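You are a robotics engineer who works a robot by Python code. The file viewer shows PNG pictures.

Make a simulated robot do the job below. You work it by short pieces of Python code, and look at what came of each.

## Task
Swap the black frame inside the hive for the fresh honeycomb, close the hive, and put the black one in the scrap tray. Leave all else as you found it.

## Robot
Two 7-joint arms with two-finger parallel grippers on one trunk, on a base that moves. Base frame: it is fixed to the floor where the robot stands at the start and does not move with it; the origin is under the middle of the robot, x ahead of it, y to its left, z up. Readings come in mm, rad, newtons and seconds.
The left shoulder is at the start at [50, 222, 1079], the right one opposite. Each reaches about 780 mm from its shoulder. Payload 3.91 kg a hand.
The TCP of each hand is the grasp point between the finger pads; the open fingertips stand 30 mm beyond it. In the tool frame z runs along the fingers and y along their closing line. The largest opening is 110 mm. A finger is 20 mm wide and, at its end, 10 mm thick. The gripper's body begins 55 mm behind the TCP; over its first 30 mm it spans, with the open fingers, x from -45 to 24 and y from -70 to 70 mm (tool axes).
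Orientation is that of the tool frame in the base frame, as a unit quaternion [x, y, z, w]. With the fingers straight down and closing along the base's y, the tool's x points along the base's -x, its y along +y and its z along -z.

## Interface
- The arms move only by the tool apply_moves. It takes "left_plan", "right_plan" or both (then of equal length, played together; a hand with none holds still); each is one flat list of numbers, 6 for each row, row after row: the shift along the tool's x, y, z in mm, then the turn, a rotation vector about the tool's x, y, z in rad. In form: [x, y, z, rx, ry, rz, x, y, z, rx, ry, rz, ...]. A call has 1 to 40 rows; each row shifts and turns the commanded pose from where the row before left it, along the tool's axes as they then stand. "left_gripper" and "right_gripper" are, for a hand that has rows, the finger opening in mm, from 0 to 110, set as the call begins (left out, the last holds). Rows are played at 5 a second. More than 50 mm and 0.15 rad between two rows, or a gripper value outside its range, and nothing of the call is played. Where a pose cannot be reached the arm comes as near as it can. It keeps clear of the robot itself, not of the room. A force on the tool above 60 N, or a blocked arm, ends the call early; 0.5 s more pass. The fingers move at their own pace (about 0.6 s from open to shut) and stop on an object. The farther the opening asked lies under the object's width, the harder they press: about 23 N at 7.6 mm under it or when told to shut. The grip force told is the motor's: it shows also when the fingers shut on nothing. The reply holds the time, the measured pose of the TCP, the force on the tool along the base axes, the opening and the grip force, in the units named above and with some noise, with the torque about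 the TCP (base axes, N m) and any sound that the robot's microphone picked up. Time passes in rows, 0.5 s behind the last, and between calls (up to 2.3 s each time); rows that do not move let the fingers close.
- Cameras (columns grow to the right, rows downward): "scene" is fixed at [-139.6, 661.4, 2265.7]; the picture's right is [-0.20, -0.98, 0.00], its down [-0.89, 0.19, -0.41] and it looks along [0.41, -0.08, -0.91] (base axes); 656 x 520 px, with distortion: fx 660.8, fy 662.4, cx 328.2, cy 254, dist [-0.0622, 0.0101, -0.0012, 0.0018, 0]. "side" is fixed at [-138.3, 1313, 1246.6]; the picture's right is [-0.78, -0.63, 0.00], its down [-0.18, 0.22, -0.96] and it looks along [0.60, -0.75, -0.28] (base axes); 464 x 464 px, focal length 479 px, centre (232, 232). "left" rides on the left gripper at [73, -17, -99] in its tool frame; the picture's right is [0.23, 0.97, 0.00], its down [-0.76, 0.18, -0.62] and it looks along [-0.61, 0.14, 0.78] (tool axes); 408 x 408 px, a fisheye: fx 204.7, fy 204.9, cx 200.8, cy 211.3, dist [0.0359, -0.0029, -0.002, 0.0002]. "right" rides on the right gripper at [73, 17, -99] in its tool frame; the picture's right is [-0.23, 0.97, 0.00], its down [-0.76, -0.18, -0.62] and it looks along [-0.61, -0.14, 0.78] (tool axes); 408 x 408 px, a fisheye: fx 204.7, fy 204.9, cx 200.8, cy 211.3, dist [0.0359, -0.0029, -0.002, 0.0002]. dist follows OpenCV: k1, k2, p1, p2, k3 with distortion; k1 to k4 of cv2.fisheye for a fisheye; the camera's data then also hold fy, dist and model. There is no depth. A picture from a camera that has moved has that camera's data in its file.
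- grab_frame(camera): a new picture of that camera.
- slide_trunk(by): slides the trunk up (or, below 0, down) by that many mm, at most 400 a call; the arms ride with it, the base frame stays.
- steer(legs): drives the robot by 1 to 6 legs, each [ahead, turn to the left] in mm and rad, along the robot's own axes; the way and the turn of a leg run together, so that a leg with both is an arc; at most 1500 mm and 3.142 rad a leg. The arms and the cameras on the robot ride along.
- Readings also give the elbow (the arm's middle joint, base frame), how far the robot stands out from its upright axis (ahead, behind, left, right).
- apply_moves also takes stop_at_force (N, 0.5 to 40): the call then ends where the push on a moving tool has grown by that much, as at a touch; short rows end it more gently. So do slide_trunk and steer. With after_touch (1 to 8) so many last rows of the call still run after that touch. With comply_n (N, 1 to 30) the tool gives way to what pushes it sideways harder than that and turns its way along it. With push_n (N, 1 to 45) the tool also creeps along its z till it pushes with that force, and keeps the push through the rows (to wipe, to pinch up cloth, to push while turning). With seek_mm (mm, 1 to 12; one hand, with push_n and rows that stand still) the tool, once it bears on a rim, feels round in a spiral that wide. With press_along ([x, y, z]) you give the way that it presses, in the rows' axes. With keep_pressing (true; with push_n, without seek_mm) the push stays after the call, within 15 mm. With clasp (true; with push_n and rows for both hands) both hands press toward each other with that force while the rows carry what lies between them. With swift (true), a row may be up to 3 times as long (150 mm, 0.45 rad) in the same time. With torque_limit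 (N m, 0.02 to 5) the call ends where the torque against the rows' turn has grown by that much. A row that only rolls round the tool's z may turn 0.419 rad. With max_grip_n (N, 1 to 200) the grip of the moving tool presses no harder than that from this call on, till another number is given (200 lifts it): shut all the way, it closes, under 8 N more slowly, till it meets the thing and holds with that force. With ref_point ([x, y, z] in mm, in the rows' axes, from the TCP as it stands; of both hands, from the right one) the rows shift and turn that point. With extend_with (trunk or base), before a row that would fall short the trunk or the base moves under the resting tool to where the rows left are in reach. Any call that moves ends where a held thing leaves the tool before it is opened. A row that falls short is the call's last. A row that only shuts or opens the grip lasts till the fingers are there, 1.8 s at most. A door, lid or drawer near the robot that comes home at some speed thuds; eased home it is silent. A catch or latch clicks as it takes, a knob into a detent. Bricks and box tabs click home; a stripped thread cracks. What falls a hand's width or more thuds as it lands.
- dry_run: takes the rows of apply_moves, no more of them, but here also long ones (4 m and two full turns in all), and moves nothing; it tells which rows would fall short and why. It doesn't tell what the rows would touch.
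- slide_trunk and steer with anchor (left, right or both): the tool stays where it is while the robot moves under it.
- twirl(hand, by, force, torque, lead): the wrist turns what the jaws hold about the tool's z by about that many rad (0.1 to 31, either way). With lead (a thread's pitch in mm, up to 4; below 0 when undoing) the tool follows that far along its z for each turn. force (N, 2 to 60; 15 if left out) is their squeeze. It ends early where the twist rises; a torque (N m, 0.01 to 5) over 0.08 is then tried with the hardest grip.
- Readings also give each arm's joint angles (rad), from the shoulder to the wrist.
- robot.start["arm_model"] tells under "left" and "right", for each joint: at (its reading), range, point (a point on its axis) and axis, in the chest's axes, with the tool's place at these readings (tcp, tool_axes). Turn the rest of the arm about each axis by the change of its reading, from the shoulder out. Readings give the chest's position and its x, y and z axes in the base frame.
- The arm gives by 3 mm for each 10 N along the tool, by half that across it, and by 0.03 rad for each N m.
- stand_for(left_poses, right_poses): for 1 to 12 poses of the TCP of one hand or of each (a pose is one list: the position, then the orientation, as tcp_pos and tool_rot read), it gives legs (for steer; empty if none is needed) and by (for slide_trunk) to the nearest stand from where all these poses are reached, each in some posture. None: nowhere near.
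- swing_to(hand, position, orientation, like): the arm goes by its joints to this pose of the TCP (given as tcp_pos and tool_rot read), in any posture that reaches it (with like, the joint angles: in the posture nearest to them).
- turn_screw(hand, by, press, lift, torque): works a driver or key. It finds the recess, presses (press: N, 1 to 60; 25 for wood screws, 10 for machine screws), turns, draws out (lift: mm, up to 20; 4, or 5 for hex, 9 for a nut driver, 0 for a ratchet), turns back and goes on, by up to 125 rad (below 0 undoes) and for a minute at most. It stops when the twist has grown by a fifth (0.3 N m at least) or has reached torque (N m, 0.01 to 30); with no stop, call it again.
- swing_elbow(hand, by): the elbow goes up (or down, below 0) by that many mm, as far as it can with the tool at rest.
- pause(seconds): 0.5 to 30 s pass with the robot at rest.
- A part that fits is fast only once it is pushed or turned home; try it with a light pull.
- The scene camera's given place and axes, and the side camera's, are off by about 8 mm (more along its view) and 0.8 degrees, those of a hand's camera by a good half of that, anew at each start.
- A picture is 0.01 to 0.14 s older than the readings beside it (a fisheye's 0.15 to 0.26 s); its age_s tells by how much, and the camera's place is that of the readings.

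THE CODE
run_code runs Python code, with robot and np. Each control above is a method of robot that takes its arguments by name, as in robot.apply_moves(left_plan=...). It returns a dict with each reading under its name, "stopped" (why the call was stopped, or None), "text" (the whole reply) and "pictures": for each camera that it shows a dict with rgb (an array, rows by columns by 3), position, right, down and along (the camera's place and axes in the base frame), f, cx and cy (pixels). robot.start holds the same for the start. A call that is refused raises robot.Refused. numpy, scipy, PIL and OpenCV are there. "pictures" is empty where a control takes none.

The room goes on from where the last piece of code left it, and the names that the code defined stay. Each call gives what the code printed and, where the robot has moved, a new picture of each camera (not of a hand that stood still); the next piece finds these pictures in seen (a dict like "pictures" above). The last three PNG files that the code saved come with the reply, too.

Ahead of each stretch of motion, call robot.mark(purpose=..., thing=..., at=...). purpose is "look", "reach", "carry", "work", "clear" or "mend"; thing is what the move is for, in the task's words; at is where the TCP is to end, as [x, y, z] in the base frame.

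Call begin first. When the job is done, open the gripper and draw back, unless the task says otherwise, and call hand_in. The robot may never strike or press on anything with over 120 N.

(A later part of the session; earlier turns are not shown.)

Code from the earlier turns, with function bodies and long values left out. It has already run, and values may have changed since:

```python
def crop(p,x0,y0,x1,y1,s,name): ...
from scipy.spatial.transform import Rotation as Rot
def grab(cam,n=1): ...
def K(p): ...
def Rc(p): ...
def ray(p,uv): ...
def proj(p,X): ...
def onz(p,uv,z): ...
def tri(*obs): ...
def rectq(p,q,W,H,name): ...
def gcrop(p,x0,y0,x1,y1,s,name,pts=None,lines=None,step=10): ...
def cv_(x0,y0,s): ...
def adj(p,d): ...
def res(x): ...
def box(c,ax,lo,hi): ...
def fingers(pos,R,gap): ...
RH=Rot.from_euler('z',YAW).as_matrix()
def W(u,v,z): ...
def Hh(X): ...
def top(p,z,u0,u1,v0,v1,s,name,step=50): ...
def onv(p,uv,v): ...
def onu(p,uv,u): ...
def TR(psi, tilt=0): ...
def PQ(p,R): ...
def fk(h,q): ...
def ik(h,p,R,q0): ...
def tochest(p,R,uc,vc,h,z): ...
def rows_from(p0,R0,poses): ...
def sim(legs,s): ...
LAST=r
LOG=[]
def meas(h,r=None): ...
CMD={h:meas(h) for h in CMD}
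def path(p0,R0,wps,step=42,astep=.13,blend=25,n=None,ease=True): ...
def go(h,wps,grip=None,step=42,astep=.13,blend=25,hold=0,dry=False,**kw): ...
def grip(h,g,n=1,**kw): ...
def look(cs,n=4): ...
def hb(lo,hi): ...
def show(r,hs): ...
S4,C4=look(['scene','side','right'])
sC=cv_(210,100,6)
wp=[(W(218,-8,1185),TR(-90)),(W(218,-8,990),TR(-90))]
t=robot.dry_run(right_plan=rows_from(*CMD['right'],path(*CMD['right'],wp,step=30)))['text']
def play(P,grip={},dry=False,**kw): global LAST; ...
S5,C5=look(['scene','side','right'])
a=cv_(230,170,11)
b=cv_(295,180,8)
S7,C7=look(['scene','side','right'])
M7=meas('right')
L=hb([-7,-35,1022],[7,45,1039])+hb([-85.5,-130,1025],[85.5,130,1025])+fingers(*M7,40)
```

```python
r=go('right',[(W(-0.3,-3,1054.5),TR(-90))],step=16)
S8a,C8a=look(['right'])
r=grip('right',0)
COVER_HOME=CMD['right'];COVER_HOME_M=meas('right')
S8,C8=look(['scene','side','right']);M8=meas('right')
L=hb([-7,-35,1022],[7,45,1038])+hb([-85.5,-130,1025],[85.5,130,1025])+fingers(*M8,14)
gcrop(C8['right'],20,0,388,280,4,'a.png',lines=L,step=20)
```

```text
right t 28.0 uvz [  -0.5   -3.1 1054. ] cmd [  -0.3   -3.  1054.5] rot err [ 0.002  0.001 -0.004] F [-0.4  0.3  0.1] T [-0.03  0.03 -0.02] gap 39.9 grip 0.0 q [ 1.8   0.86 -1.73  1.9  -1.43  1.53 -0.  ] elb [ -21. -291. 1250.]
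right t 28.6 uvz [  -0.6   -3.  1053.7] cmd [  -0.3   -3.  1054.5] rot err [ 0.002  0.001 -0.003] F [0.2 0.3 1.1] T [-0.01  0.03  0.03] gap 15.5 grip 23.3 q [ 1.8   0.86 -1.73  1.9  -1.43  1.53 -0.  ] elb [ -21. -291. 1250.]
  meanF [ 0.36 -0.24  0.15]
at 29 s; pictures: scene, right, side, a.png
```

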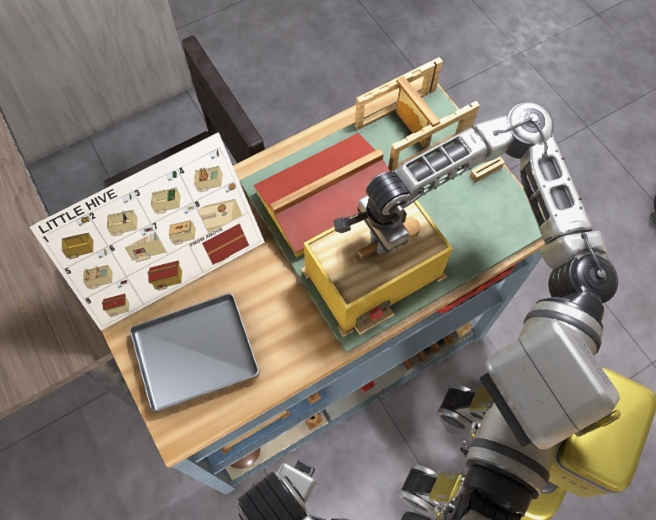

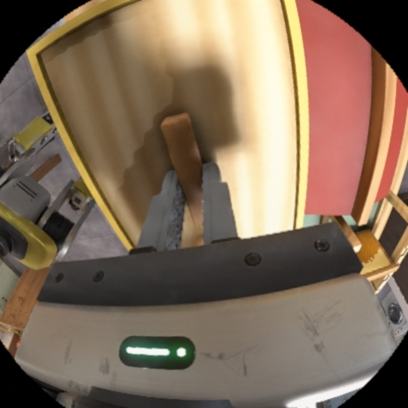

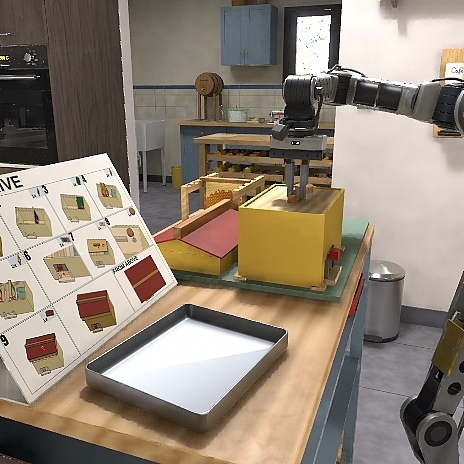

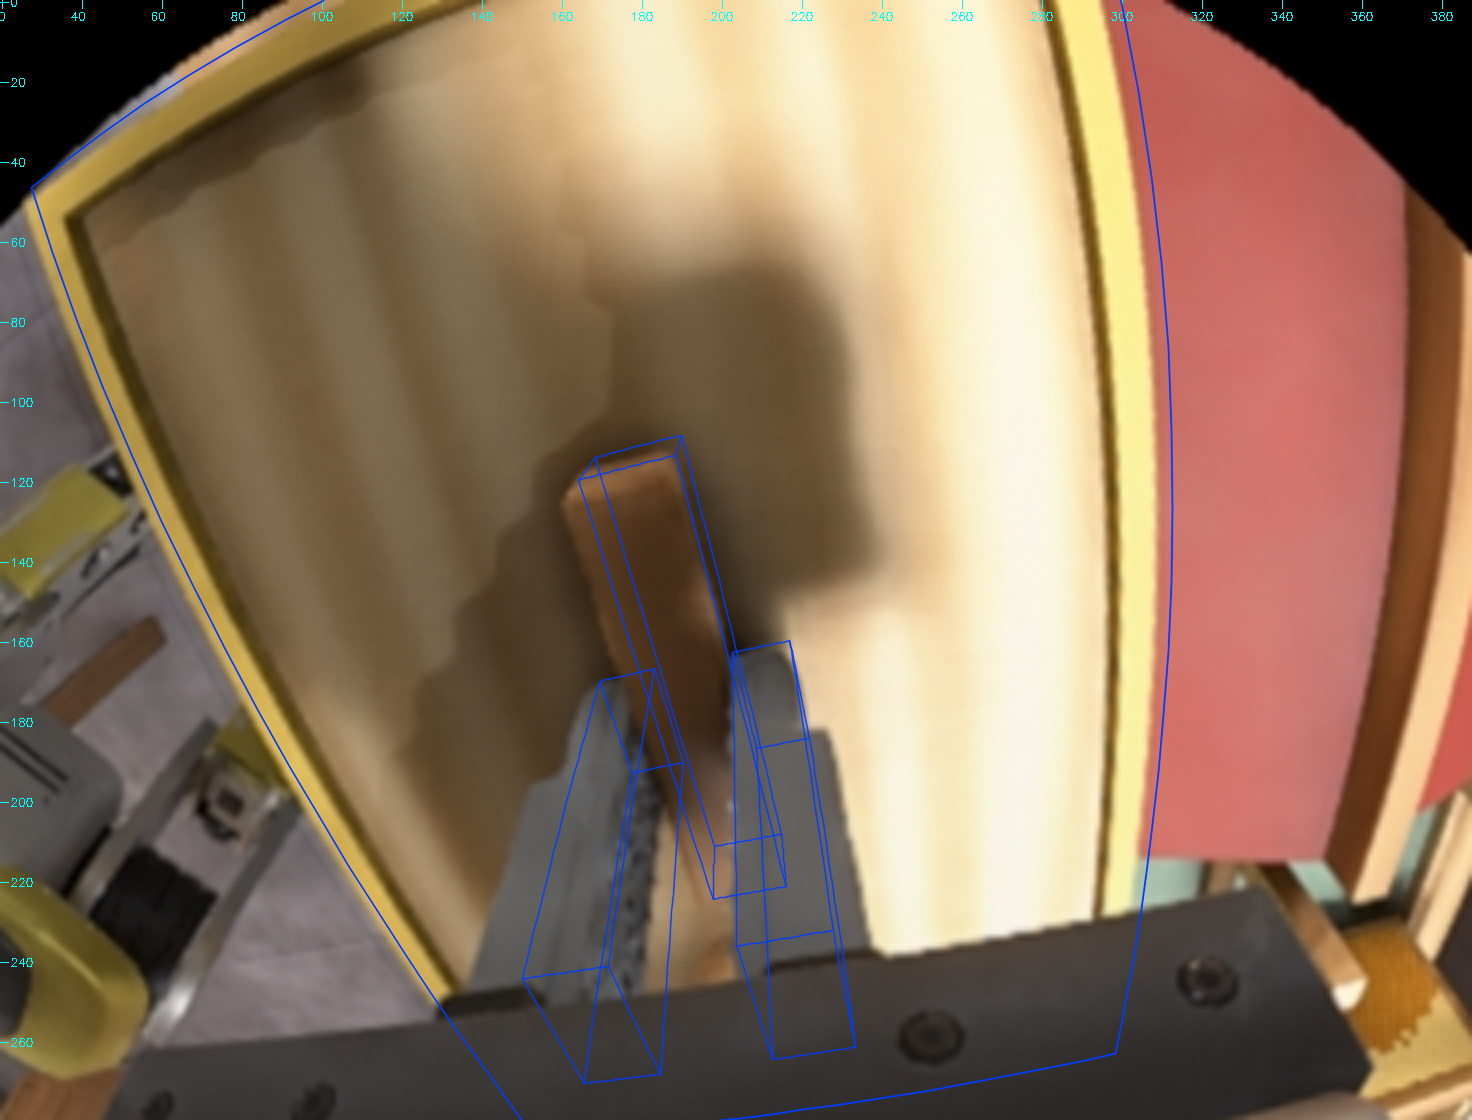

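```python
robot.mark(purpose='carry',thing='inner cover',at=list(W(-25,-293,910)))
P=path(*CMD['right'],[(W(-0.3,-3,1072),TR(-90))],step=7,ease=False)
P+=path(*P[-1],[(W(-0.3,-3,1110),TR(-90)),(W(-25,-293,1110),TR(-90)),(W(-25,-293,935),TR(-90))],step=30,blend=40)
if play({'right':P},dry=True): r=play({'right':P})
S9,C9=look(['scene','side','right']);M9=meas('right')
top(C9['scene'],1013,-110,110,-150,150,4,'a.png',20)
gcrop(C9['side'],230,170,350,230,11,'b.png')
gcrop(C9['scene'],295,180,460,315,8,'c.png')
```

```text
every row is in reach
right t 33.3 uvz [ -24.3 -293.4  934.8] cmd [ -25. -293.  935.] rot err [ 0.001 -0.002 -0.004] F [ 0.   0.4 -2.4] T [-0.   -0.03 -0.01] gap 15.5 grip 22.8 q [ 1.74  1.88 -2.01  2.19 -1.78  1.37 -0.68] elb [-220. -499. 1183.]
at 33 s; pictures: scene, right, side, a.png, b.png, c.png
```

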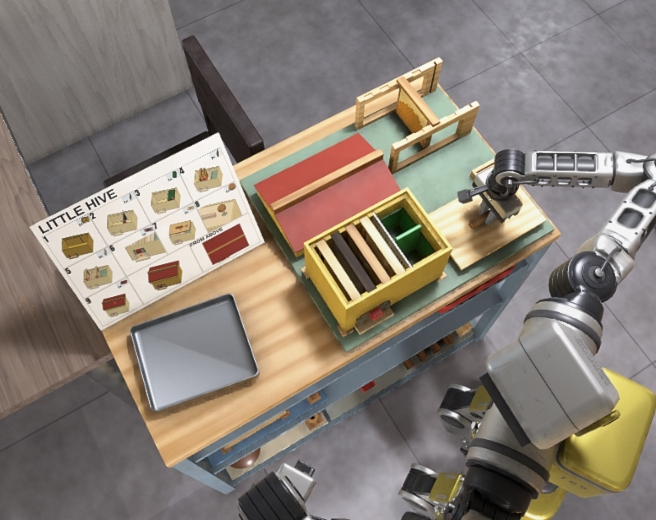

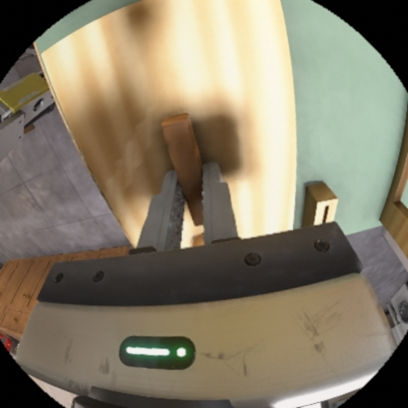

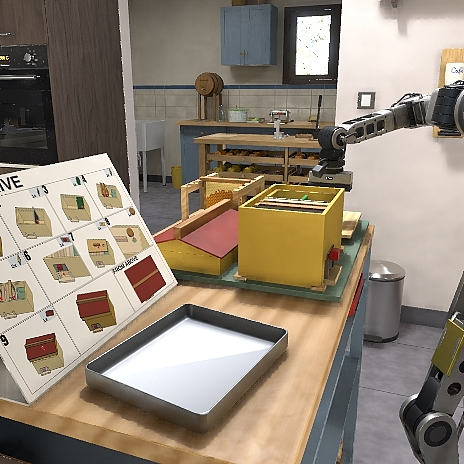

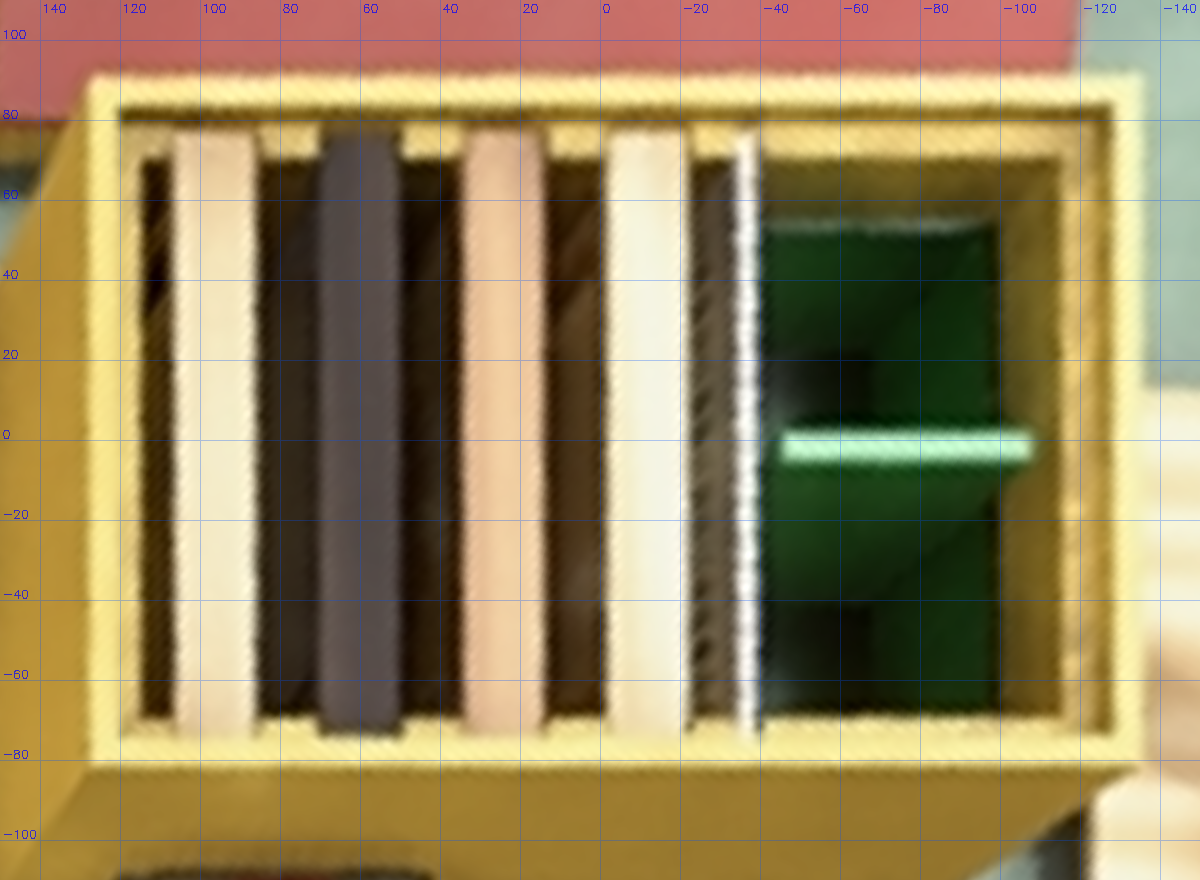

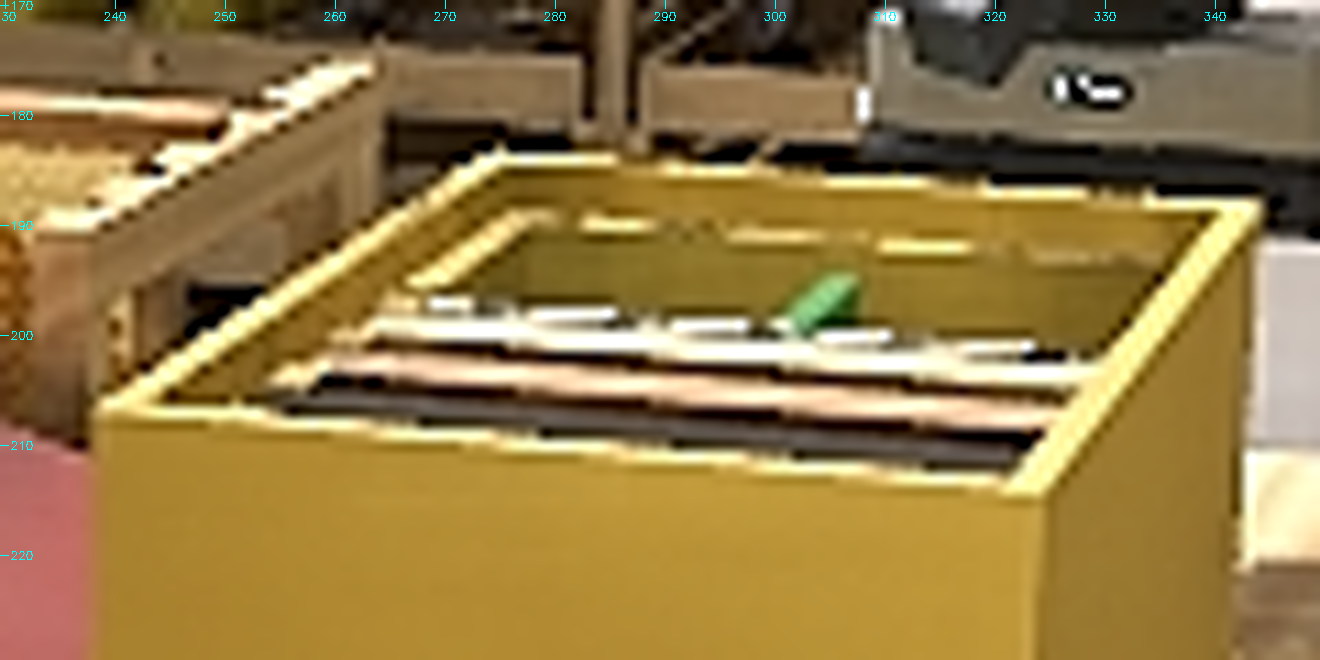

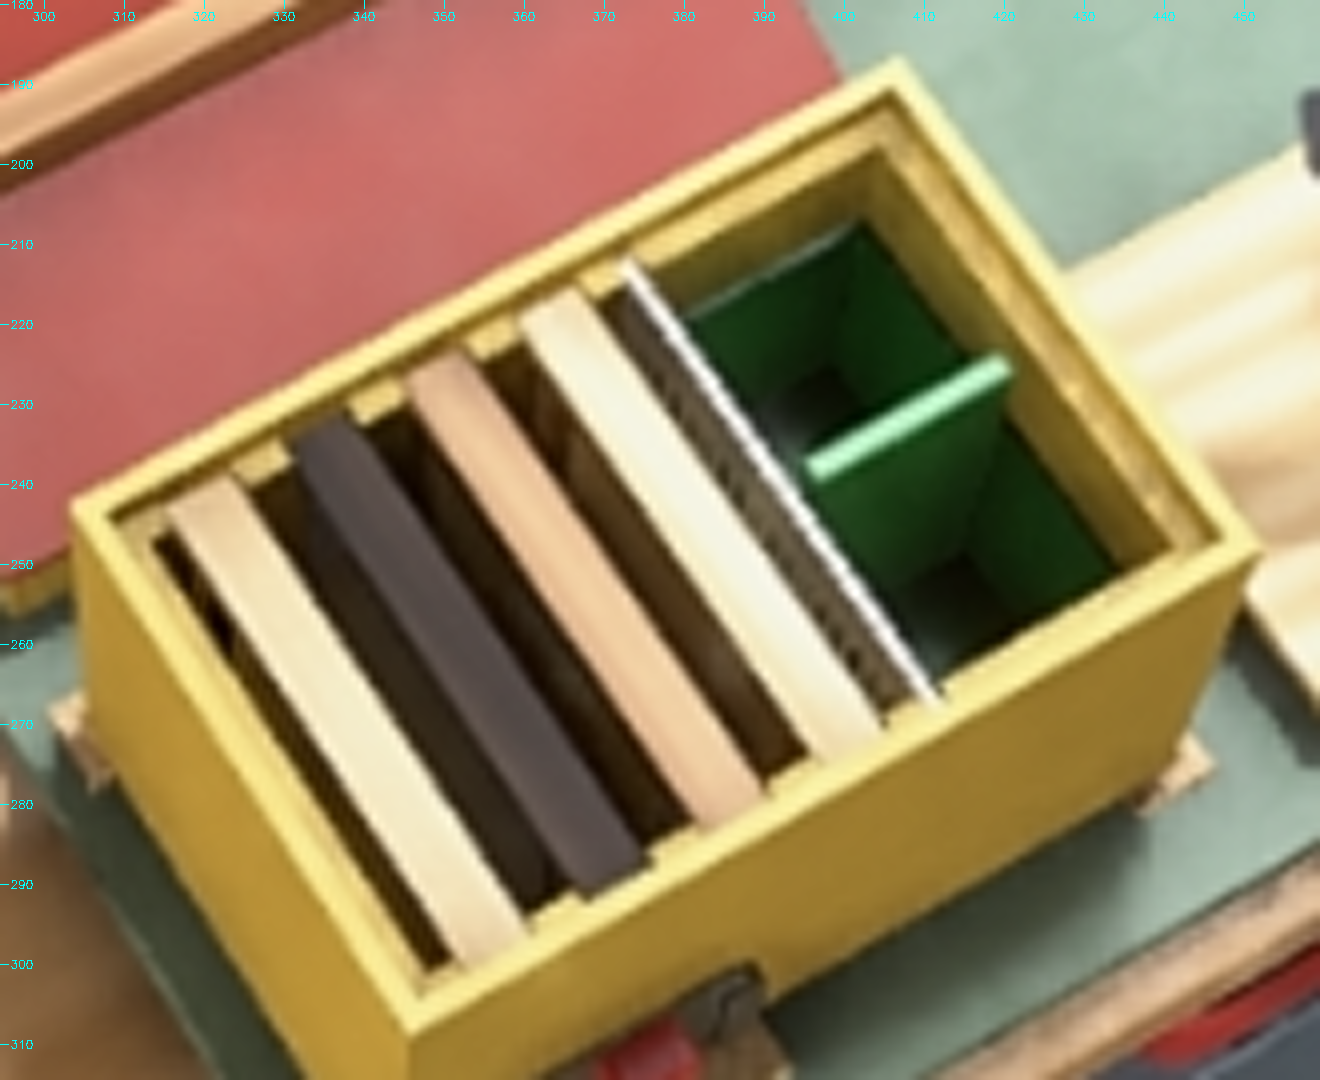

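```python
r=go('right',[(W(-25,-293,908),TR(-90))],step=4,stop_at_force=3)
```

```text
right t 35.2 uvz [ -26.5 -292.1  917.4] cmd [ -25.  -293.   917.4] rot err [ 0.     0.    -0.004] F [-0.1 -0.4 -2.5] T [-0.02  0.01 -0.02] gap 15.5 grip 23.2 q [ 1.7   1.86 -2.06  2.17 -1.81  1.3  -0.67] elb [-212. -497. 1188.]
STOP stopped in row 7 (right hand): the force on the tool changed by as much as was asked; the commanded pose now lies on the row's line, as far along as the tool got {'stopped in row 7 (right hand)': "the force on the tool changed by as much as was asked; the commanded pose now lies on the row's line, as far along as the tool got"}
at 35 s; pictures: scene, right, side
```

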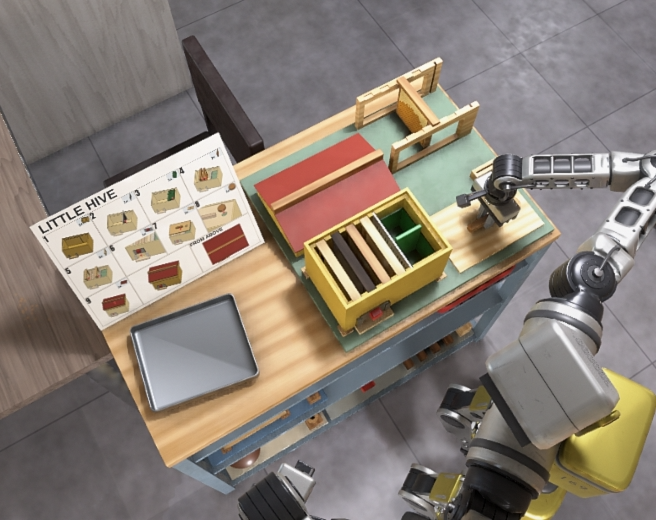

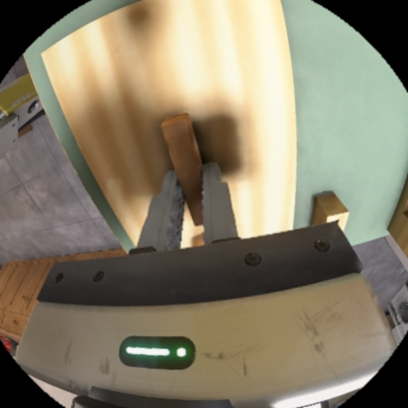

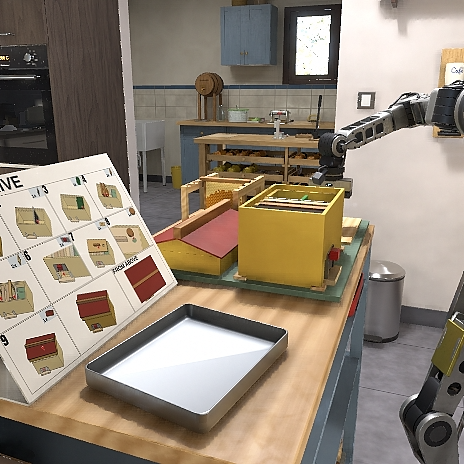

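```python
r=go('right',[(W(-25,-293,915.8),TR(-90))],hold=2)
COVER_DOWN=CMD['right']
S10,C10=look(['right','side','scene'])
gcrop(C10['side'],320,190,390,260,12,'a.png')
go('left',[(W(-150,250,1200),TR(10,15)),(W(-10,60,1080),TR(0,20)),(W(-5,60,1020),TR(0,20))],dry=True)
print(LAST['chest position'],LAST['chest axes'])
CH=np.array(LAST['chest position']);CR=np.array(LAST['chest axes']).T
def ikw(h,p,R,q0): return ik(h,CR.T@(p-CH),CR.T@R,np.array(q0,float))
def fkw(h,q):
    a,b,c=fk(h,q);return CH+CR@a,CR@b,c@CR.T+CH
for t in (0,10,15,20):
    print(t,'L',ikw('left',W(0,60,1020),TR(0,t),[1.7,0,-1.6,1.3,1.3,-1.4,1]),'R',ikw('right',W(278,-295,1010),TR(0,t),[1.7,1.1,-1.8,1,-1.6,1.2,-2.6]),ikw('right',W(278,-295,1130),TR(0,t),[1.9,1.1,-1.8,1,-1.6,1.4,-2.6]))
```

```text
right t 35.9 uvz [ -26.4 -292.1  917.1] cmd [ -25.  -293.   915.8] rot err [ 0.002  0.001 -0.003] F [-0.9  0.   2.4] T [-0.02  0.02  0.01] gap 15.5 grip 23.4 q [ 1.7   1.86 -2.06  2.17 -1.81  1.3  -0.67] elb [-212. -497. 1188.]
  meanF [-0.12 -1.39  2.61]
left hand would fall short: row 9, 10, 11, 12, 13, 14 (row 9: joint 2 at its end (1 is at the shoulder); short by 43.0 mm and 0.035 rad; another posture of the arm reaches the last pose; with extend_with the robot looks for a place from which the rows are in reach)
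[-20.7, 245.3, 1207.9] [[0.6472, 0.7623, 0.0002], [-0.7623, 0.6472, -0.0001], [-0.0002, 0.0, 1.0]]
0 L (array([ 1.572, -0.309, -1.564,  0.878,  1.568, -1.576,  0.644]), np.float64(0.016995331974443598)) R (array([ 1.554,  0.93 , -1.575,  0.514, -1.57 ,  1.534, -3.002]), np.float64(12.740062011106579)) (array([ 1.856,  0.902, -1.717,  0.493, -1.569,  1.73 , -3.002]), np.float64(21.01408958488034))
10 L (array([ 1.569, -0.194, -1.572,  1.139,  1.445, -1.447,  0.797]), np.float64(0.008369996594233601)) R (array([ 1.595,  1.066, -1.675,  0.767, -1.546,  1.353, -2.894]), np.float64(0.02182605716183995)) (array([ 1.893,  0.985, -1.759,  0.639, -1.563,  1.59 , -2.961]), np.float64(0.03039536338813597))
15 L (array([ 1.564, -0.148, -1.577,  1.246,  1.367, -1.392,  0.869]), np.float64(0.005931167765755058)) R (array([ 1.642,  1.144, -1.758,  0.923, -1.558,  1.243, -2.809]), np.float64(0.013997709881649972)) (array([ 1.941,  1.08 , -1.812,  0.829, -1.574,  1.499, -2.868]), np.float64(0.017912593563664814))
20 L (array([ 1.556, -0.108, -1.585,  1.342,  1.279, -1.344,  0.941]), np.float64(0.004066991772836255)) R (array([ 1.702,  1.206, -1.851,  1.051, -1.59 ,  1.135, -2.729]), np.float64(0.008372131899909395)) (array([ 1.996,  1.153, -1.878,  0.977, -1.597,  1.407, -2.793]), np.float64(0.011634867449560245))
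at 36 s; pictures: scene, side, a.png
```

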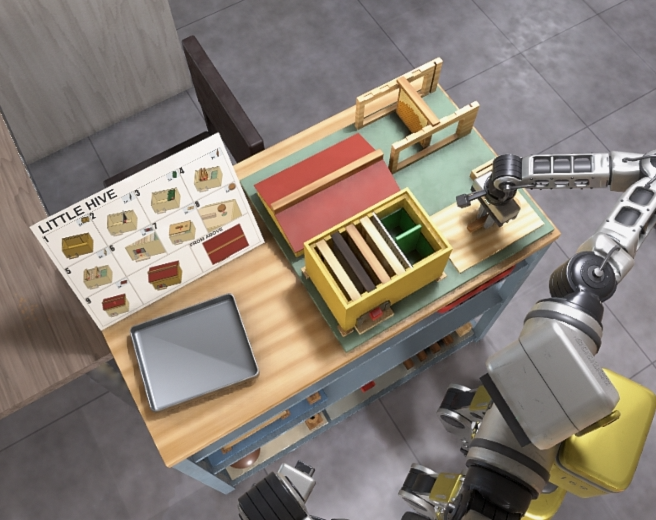

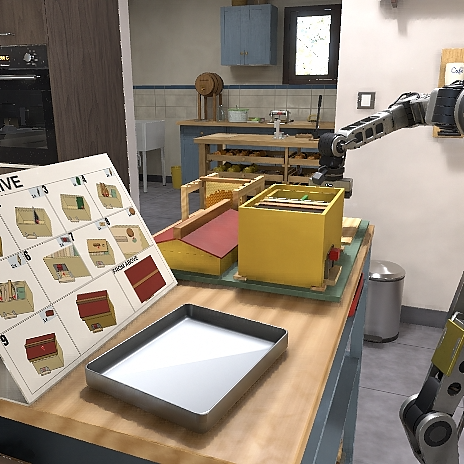

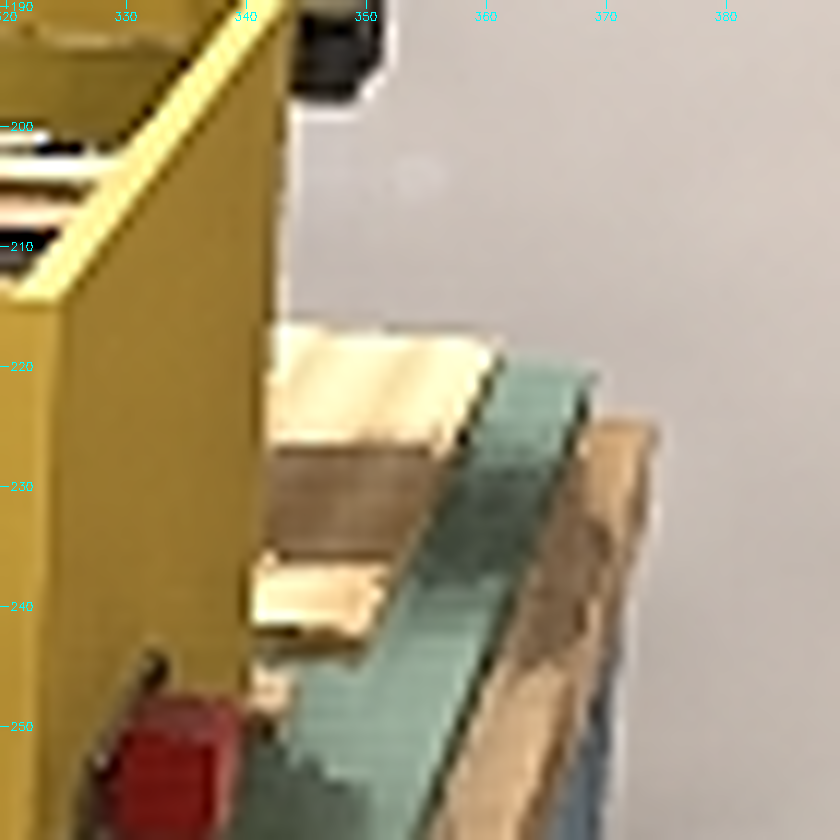

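```python
robot.mark(purpose='clear',thing='inner cover',at=list(W(-25,-293,990)))
r=grip('right',36)
S11,C11=look(['right']);M11=meas('right')
RR=TR(0,18);GC=W(283,-295,993)-16*RR[:,2];UP=np.array([0,0,1.])
robot.mark(purpose='reach',thing='fresh honeycomb',at=list(GC))
wp=[(W(-25,-293,965),TR(-90)),(W(90,-294,1075),TR(-40,8)),(GC+38*UP,RR)]
if play({'right':path(*CMD['right'],wp)},dry=True): r=go('right',wp,hold=1,blend=40)
S12,C12=look(['scene','side','right']);M12=meas('right')
L=hb([198.5,-416,873],[213.6,-175,990])+hb([352,-416,873],[368,-175,990])+hb([206,-305,989],[360,-285,997])+fingers(*M12,36)
gcrop(C12['right'],20,0,388,280,4,'a.png',lines=L,step=20)
gcrop(C12['right'],20,0,388,280,4,'b.png',step=20)
gcrop(C12['side'],170,130,280,245,10,'c.png',lines=L)
```

```text
right t 36.9 uvz [ -26.4 -292.1  917. ] cmd [ -25.  -293.   915.8] rot err [ 0.002  0.001 -0.003] F [-0.9 -0.5 -0.5] T [0.02 0.03 0.02] gap 35.5 grip 0.0 q [ 1.7   1.86 -2.06  2.17 -1.81  1.3  -0.67] elb [-212. -497. 1188.]
  meanF [0.14 0.23 0.09]
every row is in reach
right t 40.5 uvz [ 279.3 -295.1 1045.7] cmd [ 278.1 -295.  1046.2] rot err [-0.002 -0.003  0.006] F [-0.3 -0.1  0.4] T [ 0.01 -0.    0.01] gap 35.5 grip 0.2 q [ 1.71  1.19 -1.72  1.01 -1.63  1.28 -2.77] elb [ -56. -374. 1221.]
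at 40 s; pictures: scene, right, side, a.png, b.png, c.png
```

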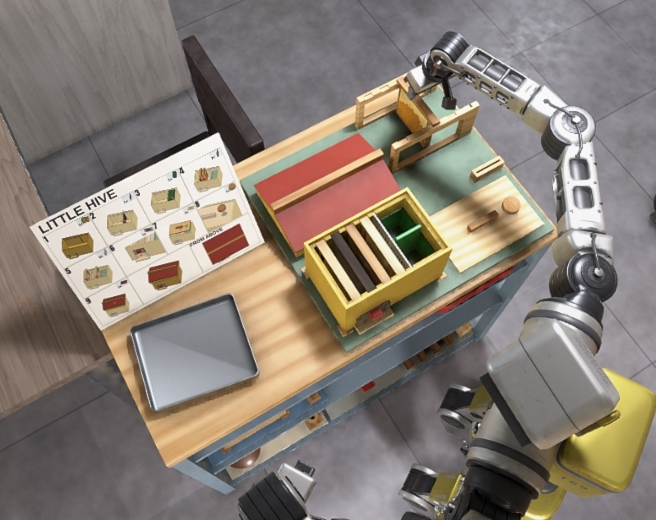

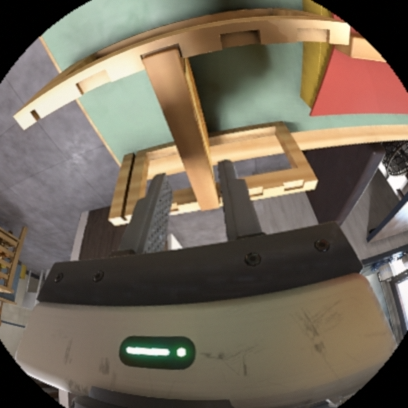

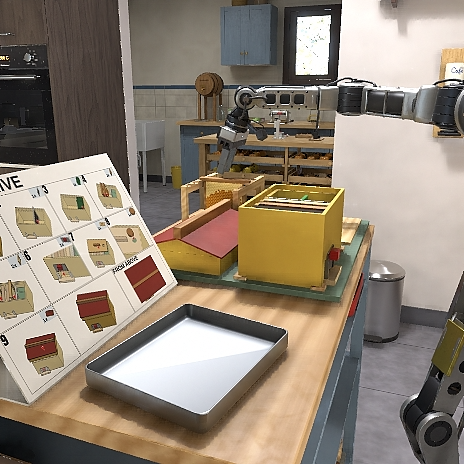

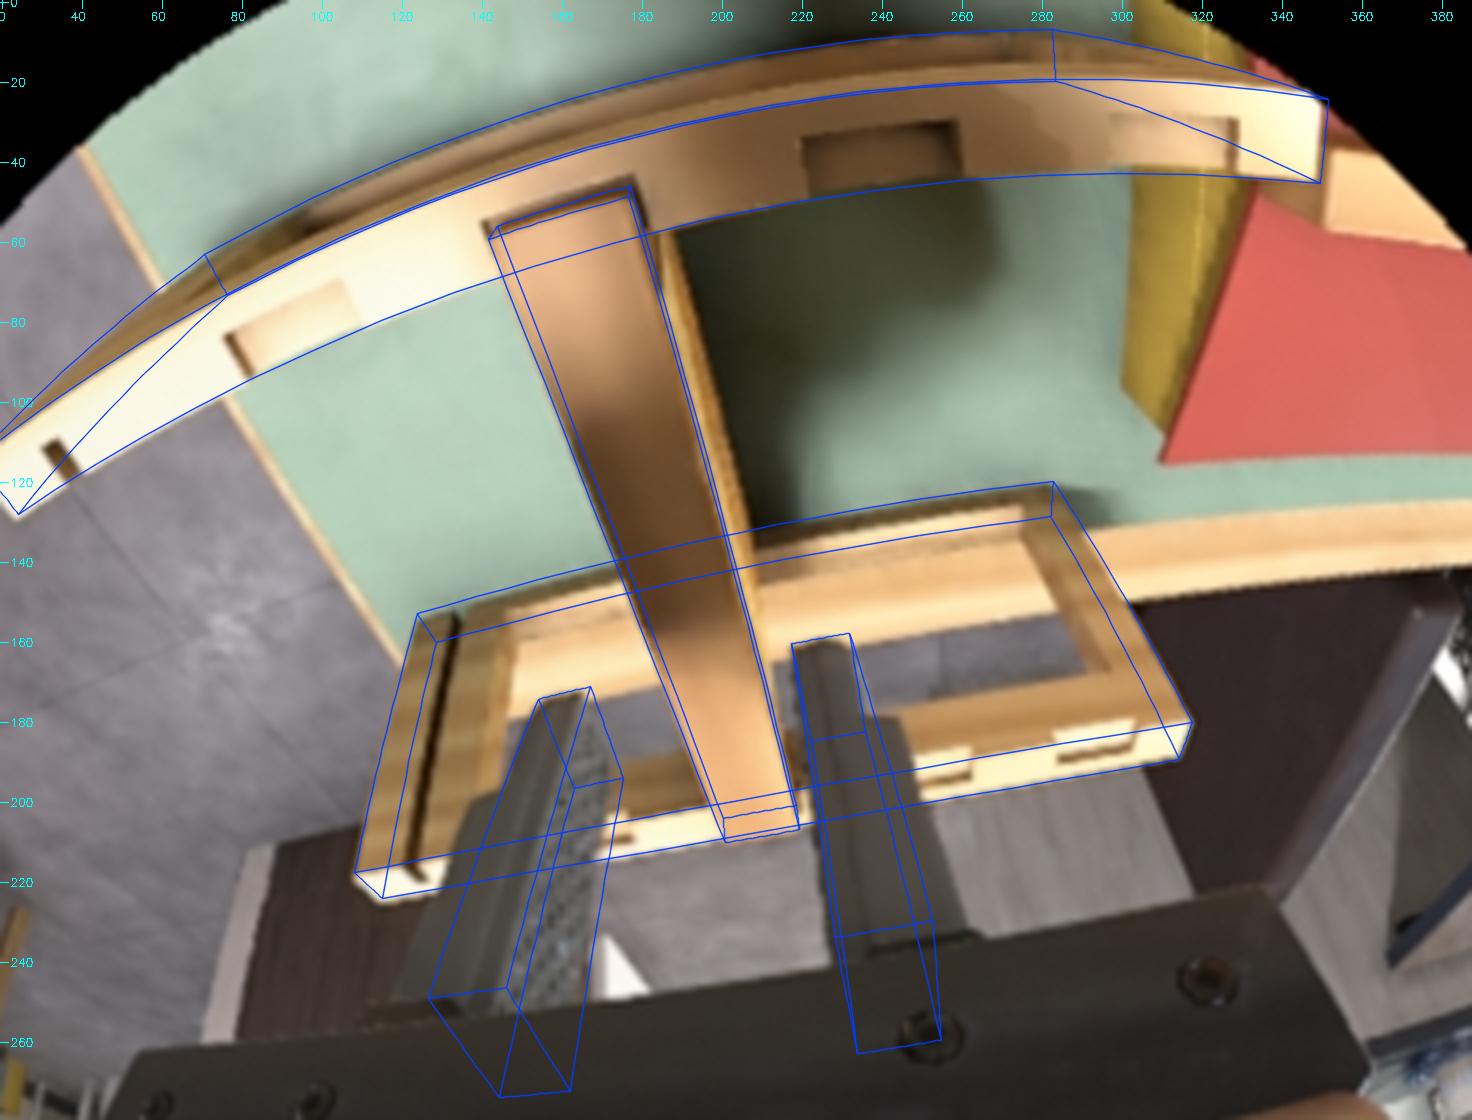

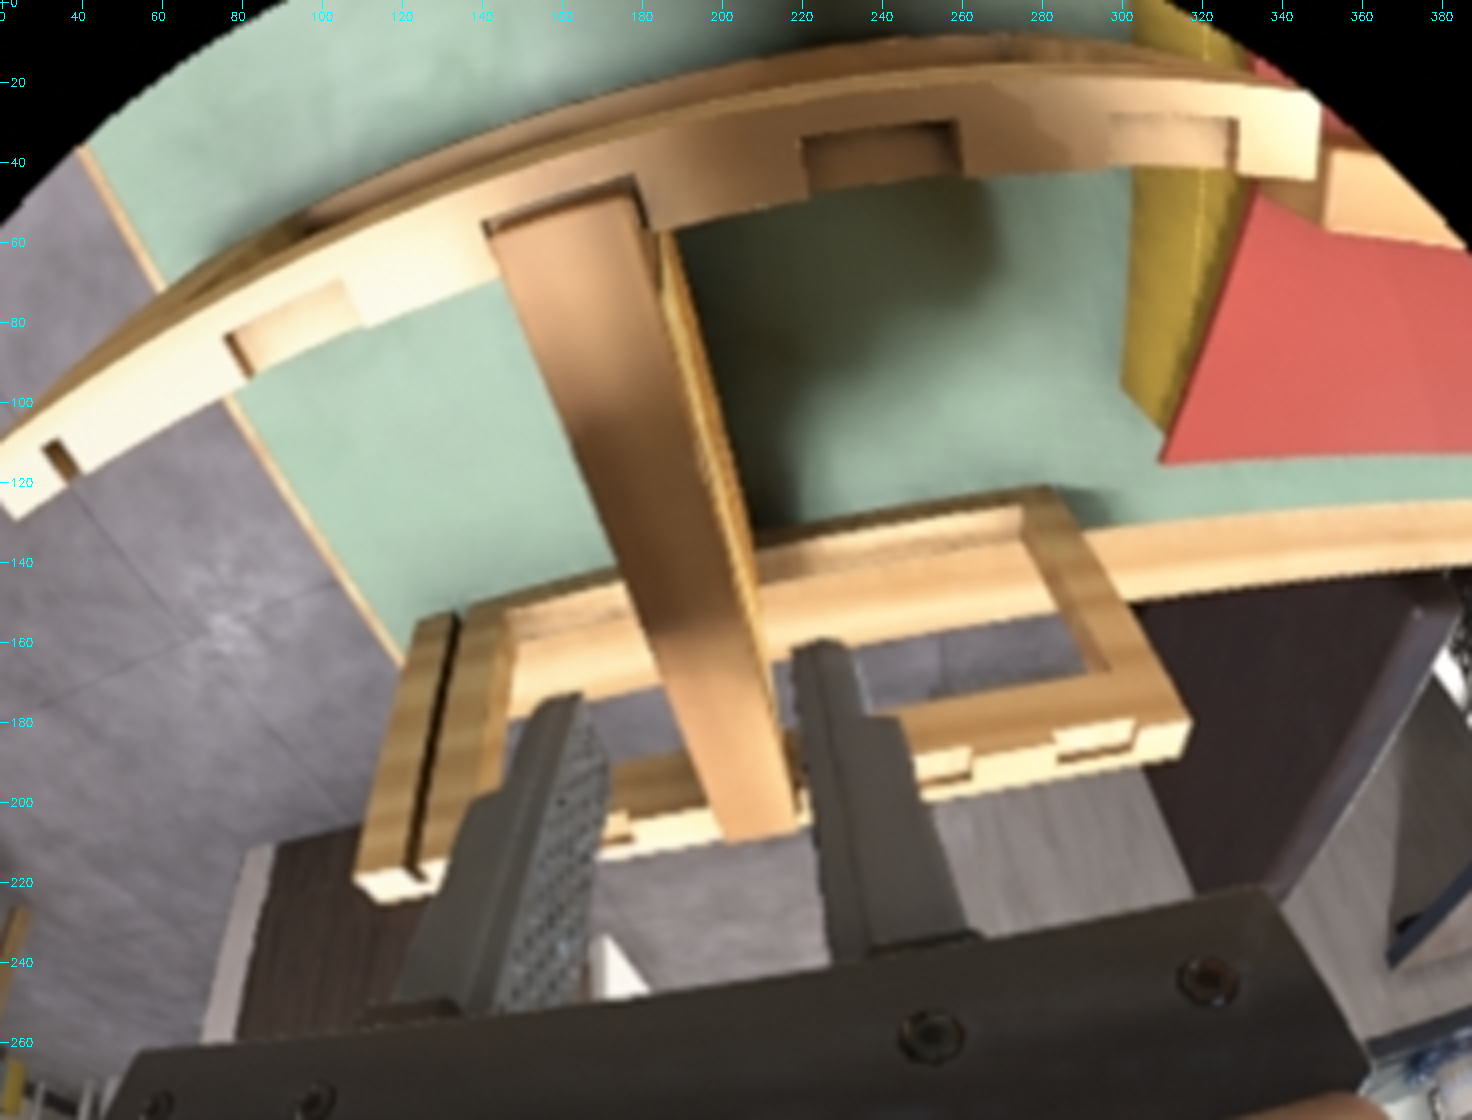

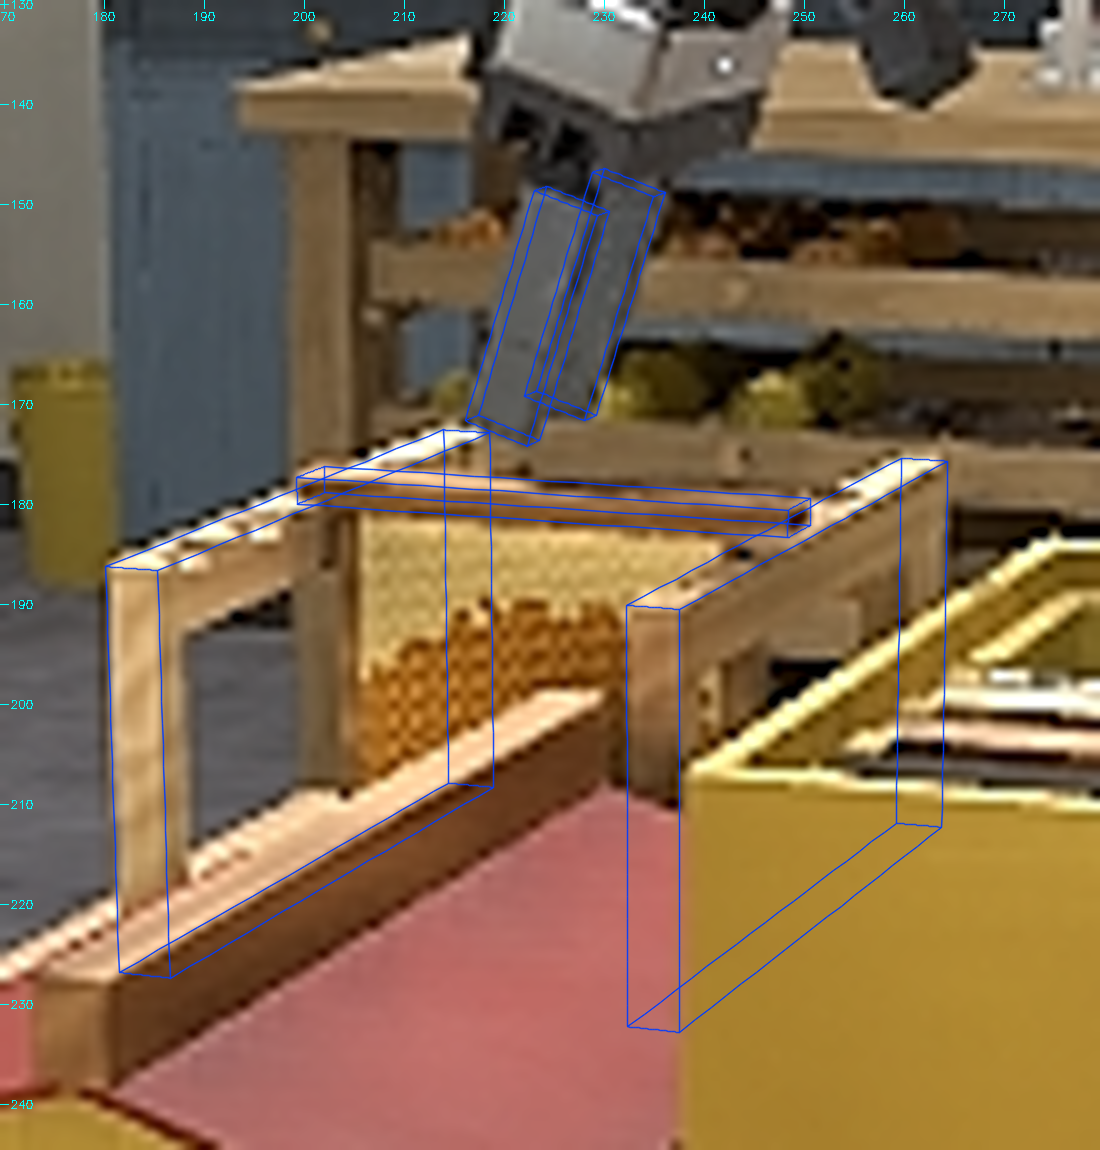

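```python
RL=TR(0,12);GB=W(0,60.3,1008)-16*RL[:,2]
pt=W(-25,70,1150)
q0=np.array(LAST['left_joint angles']);q1,e=ikw('left',pt,RL,[1.95,-.1,-1.55,1.2,1.6,-1.5,.9]);print(q1,e)
for t in np.linspace(0,1,9):
    p,R,pts=fkw('left',q0+t*(q1-q0));print(Hh(p).round(),(R[:,2]@RH).round(2),Hh(pts[3]).round())
```

```text
[ 1.906 -0.103 -1.555  1.248  1.74  -1.514  0.822] 0.004034180844205859
[-376.  415. 1301.] [ 0. -0. -1.] [-647.  363. 1404.]
[-406.  474. 1265.] [ 0.24 -0.16 -0.96] [-691.  394. 1326.]
[-390.  503. 1205.] [ 0.41 -0.33 -0.85] [-687.  423. 1242.]
[-325.  495. 1151.] [ 0.47 -0.49 -0.73] [-637.  446. 1174.]
[-231.  445. 1125.] [ 0.42 -0.62 -0.67] [-555.  457. 1139.]
[-139.  359. 1128.] [ 0.3  -0.66 -0.69] [-458.  448. 1143.]
[ -74.  252. 1144.] [ 0.18 -0.58 -0.8 ] [-369.  413. 1183.]
[ -40.  148. 1153.] [ 0.13 -0.35 -0.93] [-305.  351. 1244.]
[ -25.   70. 1150.] [ 0.21 -0.   -0.98] [-273.  267. 1305.]
at 40 s; pictures: none, as the robot has not moved
```

```python
robot.mark(purpose='reach',thing='black frame',at=list(GB))
r=robot.swing_to(hand='left',position=[float(x) for x in pt],orientation=[float(x) for x in Rot.from_matrix(RL).as_quat()],like=[float(x) for x in q1]);LAST=r
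CMD['left']=(pt,RL);show(r,['left','right'])
if not r['stopped']:
    r=go('left',[(GB+33*UP,RL)],grip=26,step=30,hold=1)
S13,C13=look(['scene','side','left']);M13=meas('left')
L=hb([-85,-130,1025],[85,130,1025])+fingers(*M13,26)
for v in (-11.7,24.3,60.3,96.3): L+=hb([-77,v-10,1012],[77,v+10,1012])
gcrop(C13['left'],20,0,388,280,4,'a.png',lines=L,step=20)
gcrop(C13['left'],20,0,388,280,4,'b.png',step=20)
gcrop(C13['side'],230,140,350,230,11,'c.png',lines=L)
```

```text
Traceback (most recent call last):
  File "code25", line 3, in <module>
    r=robot.swing_to(hand='left',position=[float(x) for x in pt],orientation=[float(x) for x in Rot.from_matrix(RL).as_quat()],like=[float(x) for x in q1]);LAST=r
Refused: it found no way there; nothing moved
at 40 s; pictures: scene, side
```

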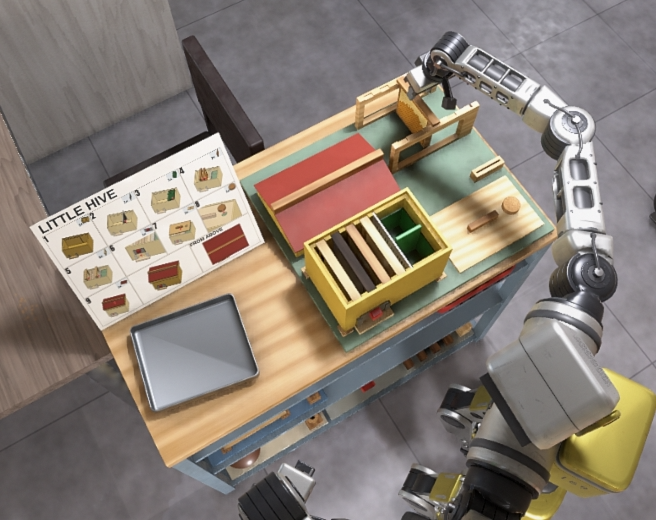

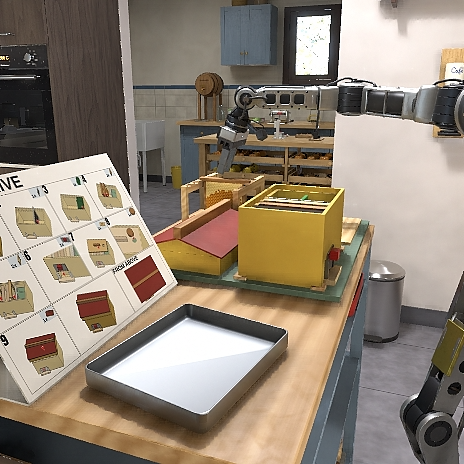

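```python
P=[fkw('left',q0+t*(q1-q0))[:2] for t in np.linspace(0,1,9)[1:]]+[(GB,RL),(GB+140*UP,RL)]
play({'left':P},dry=True)
for w in [(-330,420,1100),(-280,400,1080),(-300,450,1040)]:
    play({'left':[(W(*w),TR(20,12)),(W(-25,70,1090),RL),(GB,RL),(GB+140*UP,RL)]},dry=True)
for w,psi in [((-150,300,1170),10),((-100,220,1170),5)]:
    q2,e=ikw('left',W(*w),TR(psi,12),[1.95,.4,-1.55,1.2,1.6,-1.5,1.2]);print(q2,e)
    a=CMD['left'][0];d=W(*w)-a;d/=np.linalg.norm(d)
    for t in np.linspace(0,1,7):
        p,R,pts=fkw('left',q0+t*(q2-q0));print(Hh(p).round(),np.linalg.norm(np.cross(p-a,d)).round(),(R[:,2]@RH).round(2),Hh(pts[3]).round())
```

```text
left hand would fall short: row 6, 7, 8, 9, 10 (row 6: joint 1, 2 at its end (1 is at the shoulder); short by 19.0 mm and 0.035 rad; another posture of the arm reaches the last pose; with extend_with the robot looks for a place from which the rows are in reach)
left hand would fall short: row 2, 3, 4 (row 2: joint 1, 2 at its end (1 is at the shoulder); short by 204.0 mm and 0.157 rad; another posture of the arm reaches the last pose; with extend_with the robot looks for a place from which the rows are in reach)
left hand would fall short: row 2, 3, 4 (row 2: joint 1, 2 at its end (1 is at the shoulder); short by 208.0 mm and 0.175 rad; another posture of the arm reaches the last pose; with extend_with the robot looks for a place from which the rows are in reach)
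left hand would fall short: row 2, 3, 4 (row 2: joint 1, 2 at its end (1 is at the shoulder); short by 213.0 mm and 0.157 rad; another posture of the arm reaches the last pose; with extend_with the robot looks for a place from which the rows are in reach)
[ 1.937  0.693 -1.544  1.787  1.763 -1.608  0.745] 0.000320461497658689
[-376.  415. 1301.] 2.0 [ 0. -0. -1.] [-647.  363. 1404.]
[-418.  466. 1260.] 70.0 [ 0.19 -0.12 -0.97] [-699.  384. 1332.]
[-404.  483. 1202.] 125.0 [ 0.32 -0.25 -0.91] [-700.  412. 1255.]
[-341.  465. 1159.] 137.0 [ 0.35 -0.35 -0.87] [-654.  442. 1201.]
[-260.  416. 1147.] 105.0 [ 0.3  -0.38 -0.88] [-577.  462. 1190.]
[-193.  352. 1156.] 49.0 [ 0.23 -0.25 -0.94] [-497.  462. 1225.]
[-150.  300. 1170.] 0.0 [ 0.2   0.04 -0.98] [-434.  433. 1295.]
[ 1.906  0.415 -1.507  1.651  1.744 -1.595  0.802] 0.0001992239414144666
[-376.  415. 1301.] 2.0 [ 0. -0. -1.] [-647.  363. 1404.]
[-414.  471. 1255.] 71.0 [ 0.23 -0.15 -0.96] [-698.  392. 1320.]
[-386.  486. 1191.] 133.0 [ 0.37 -0.31 -0.88] [-687.  424. 1234.]
[-305.  457. 1150.] 150.0 [ 0.38 -0.44 -0.81] [-621.  452. 1178.]
[-210.  386. 1145.] 116.0 [ 0.3  -0.47 -0.83] [-525.  463. 1174.]
[-140.  295. 1159.] 54.0 [ 0.21 -0.32 -0.92] [-430.  445. 1222.]
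[-100.  220. 1170.] 0.0 [ 0.21  0.02 -0.98] [-363.  391. 1301.]
at 40 s; pictures: scene, side
```

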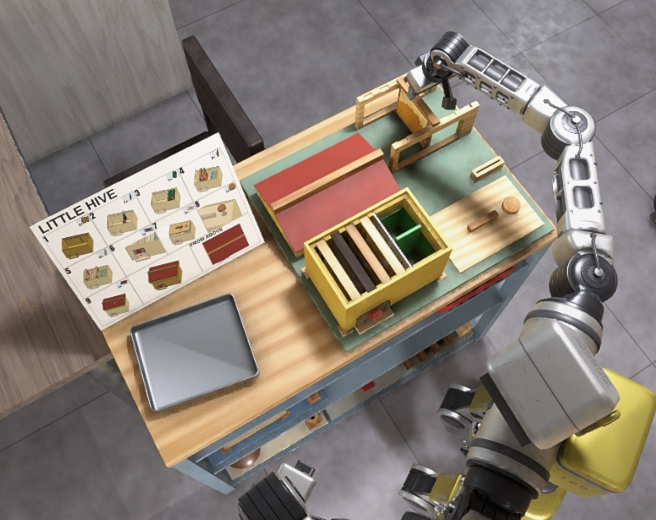

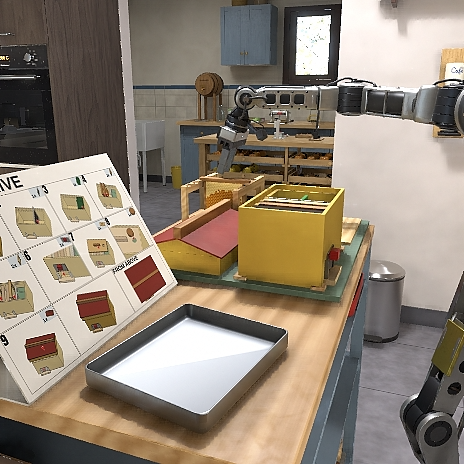

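```python
robot.mark(purpose='reach',thing='black frame',at=list(GB))
for w,psi in [((-100,220,1150),5),((-150,300,1150),10),((-220,350,1170),15)]:
    q2,e=ikw('left',W(*w),TR(psi,12),[1.9,.4,-1.55,1.2,1.6,-1.5,1.2])
    try:
        r=robot.swing_to(hand='left',position=[float(x) for x in W(*w)],orientation=[float(x) for x in Rot.from_matrix(TR(psi,12)).as_quat()],like=[float(x) for x in q2]);LAST=r
        CMD['left']=(W(*w),TR(psi,12));show(r,['left','right']);break
    except robot.Refused as ex: print(w,ex)
play({'left':[(W(-25,70,1090),RL),(GB,RL),(GB+140*UP,RL)]},dry=True)
```

```text
(-100, 220, 1150) it found no way there; nothing moved
left t 44.3 uvz [-150.3  298.9 1149.8] cmd [-150.  300. 1150.] rot err [0.    0.002 0.004] F [-0.4  0.3  0.2] T [-0.03  0.01  0.03] gap 110.3 grip 0.1 q [ 1.83  0.7  -1.47  1.82  1.69 -1.63  0.77] elb [-432.  437. 1269.]
right t 44.3 uvz [ 279.3 -295.2 1045.4] cmd [ 278.1 -295.  1046.2] rot err [-0.001 -0.001 -0.001] F [-0.4  0.3  0.4] T [-0.03 -0.03  0.01] gap 35.5 grip 0.0 q [ 1.7   1.19 -1.7   1.01 -1.64  1.29 -2.77] elb [ -58. -378. 1221.]
every row is in reach
at 44 s; pictures: scene, left, side
```

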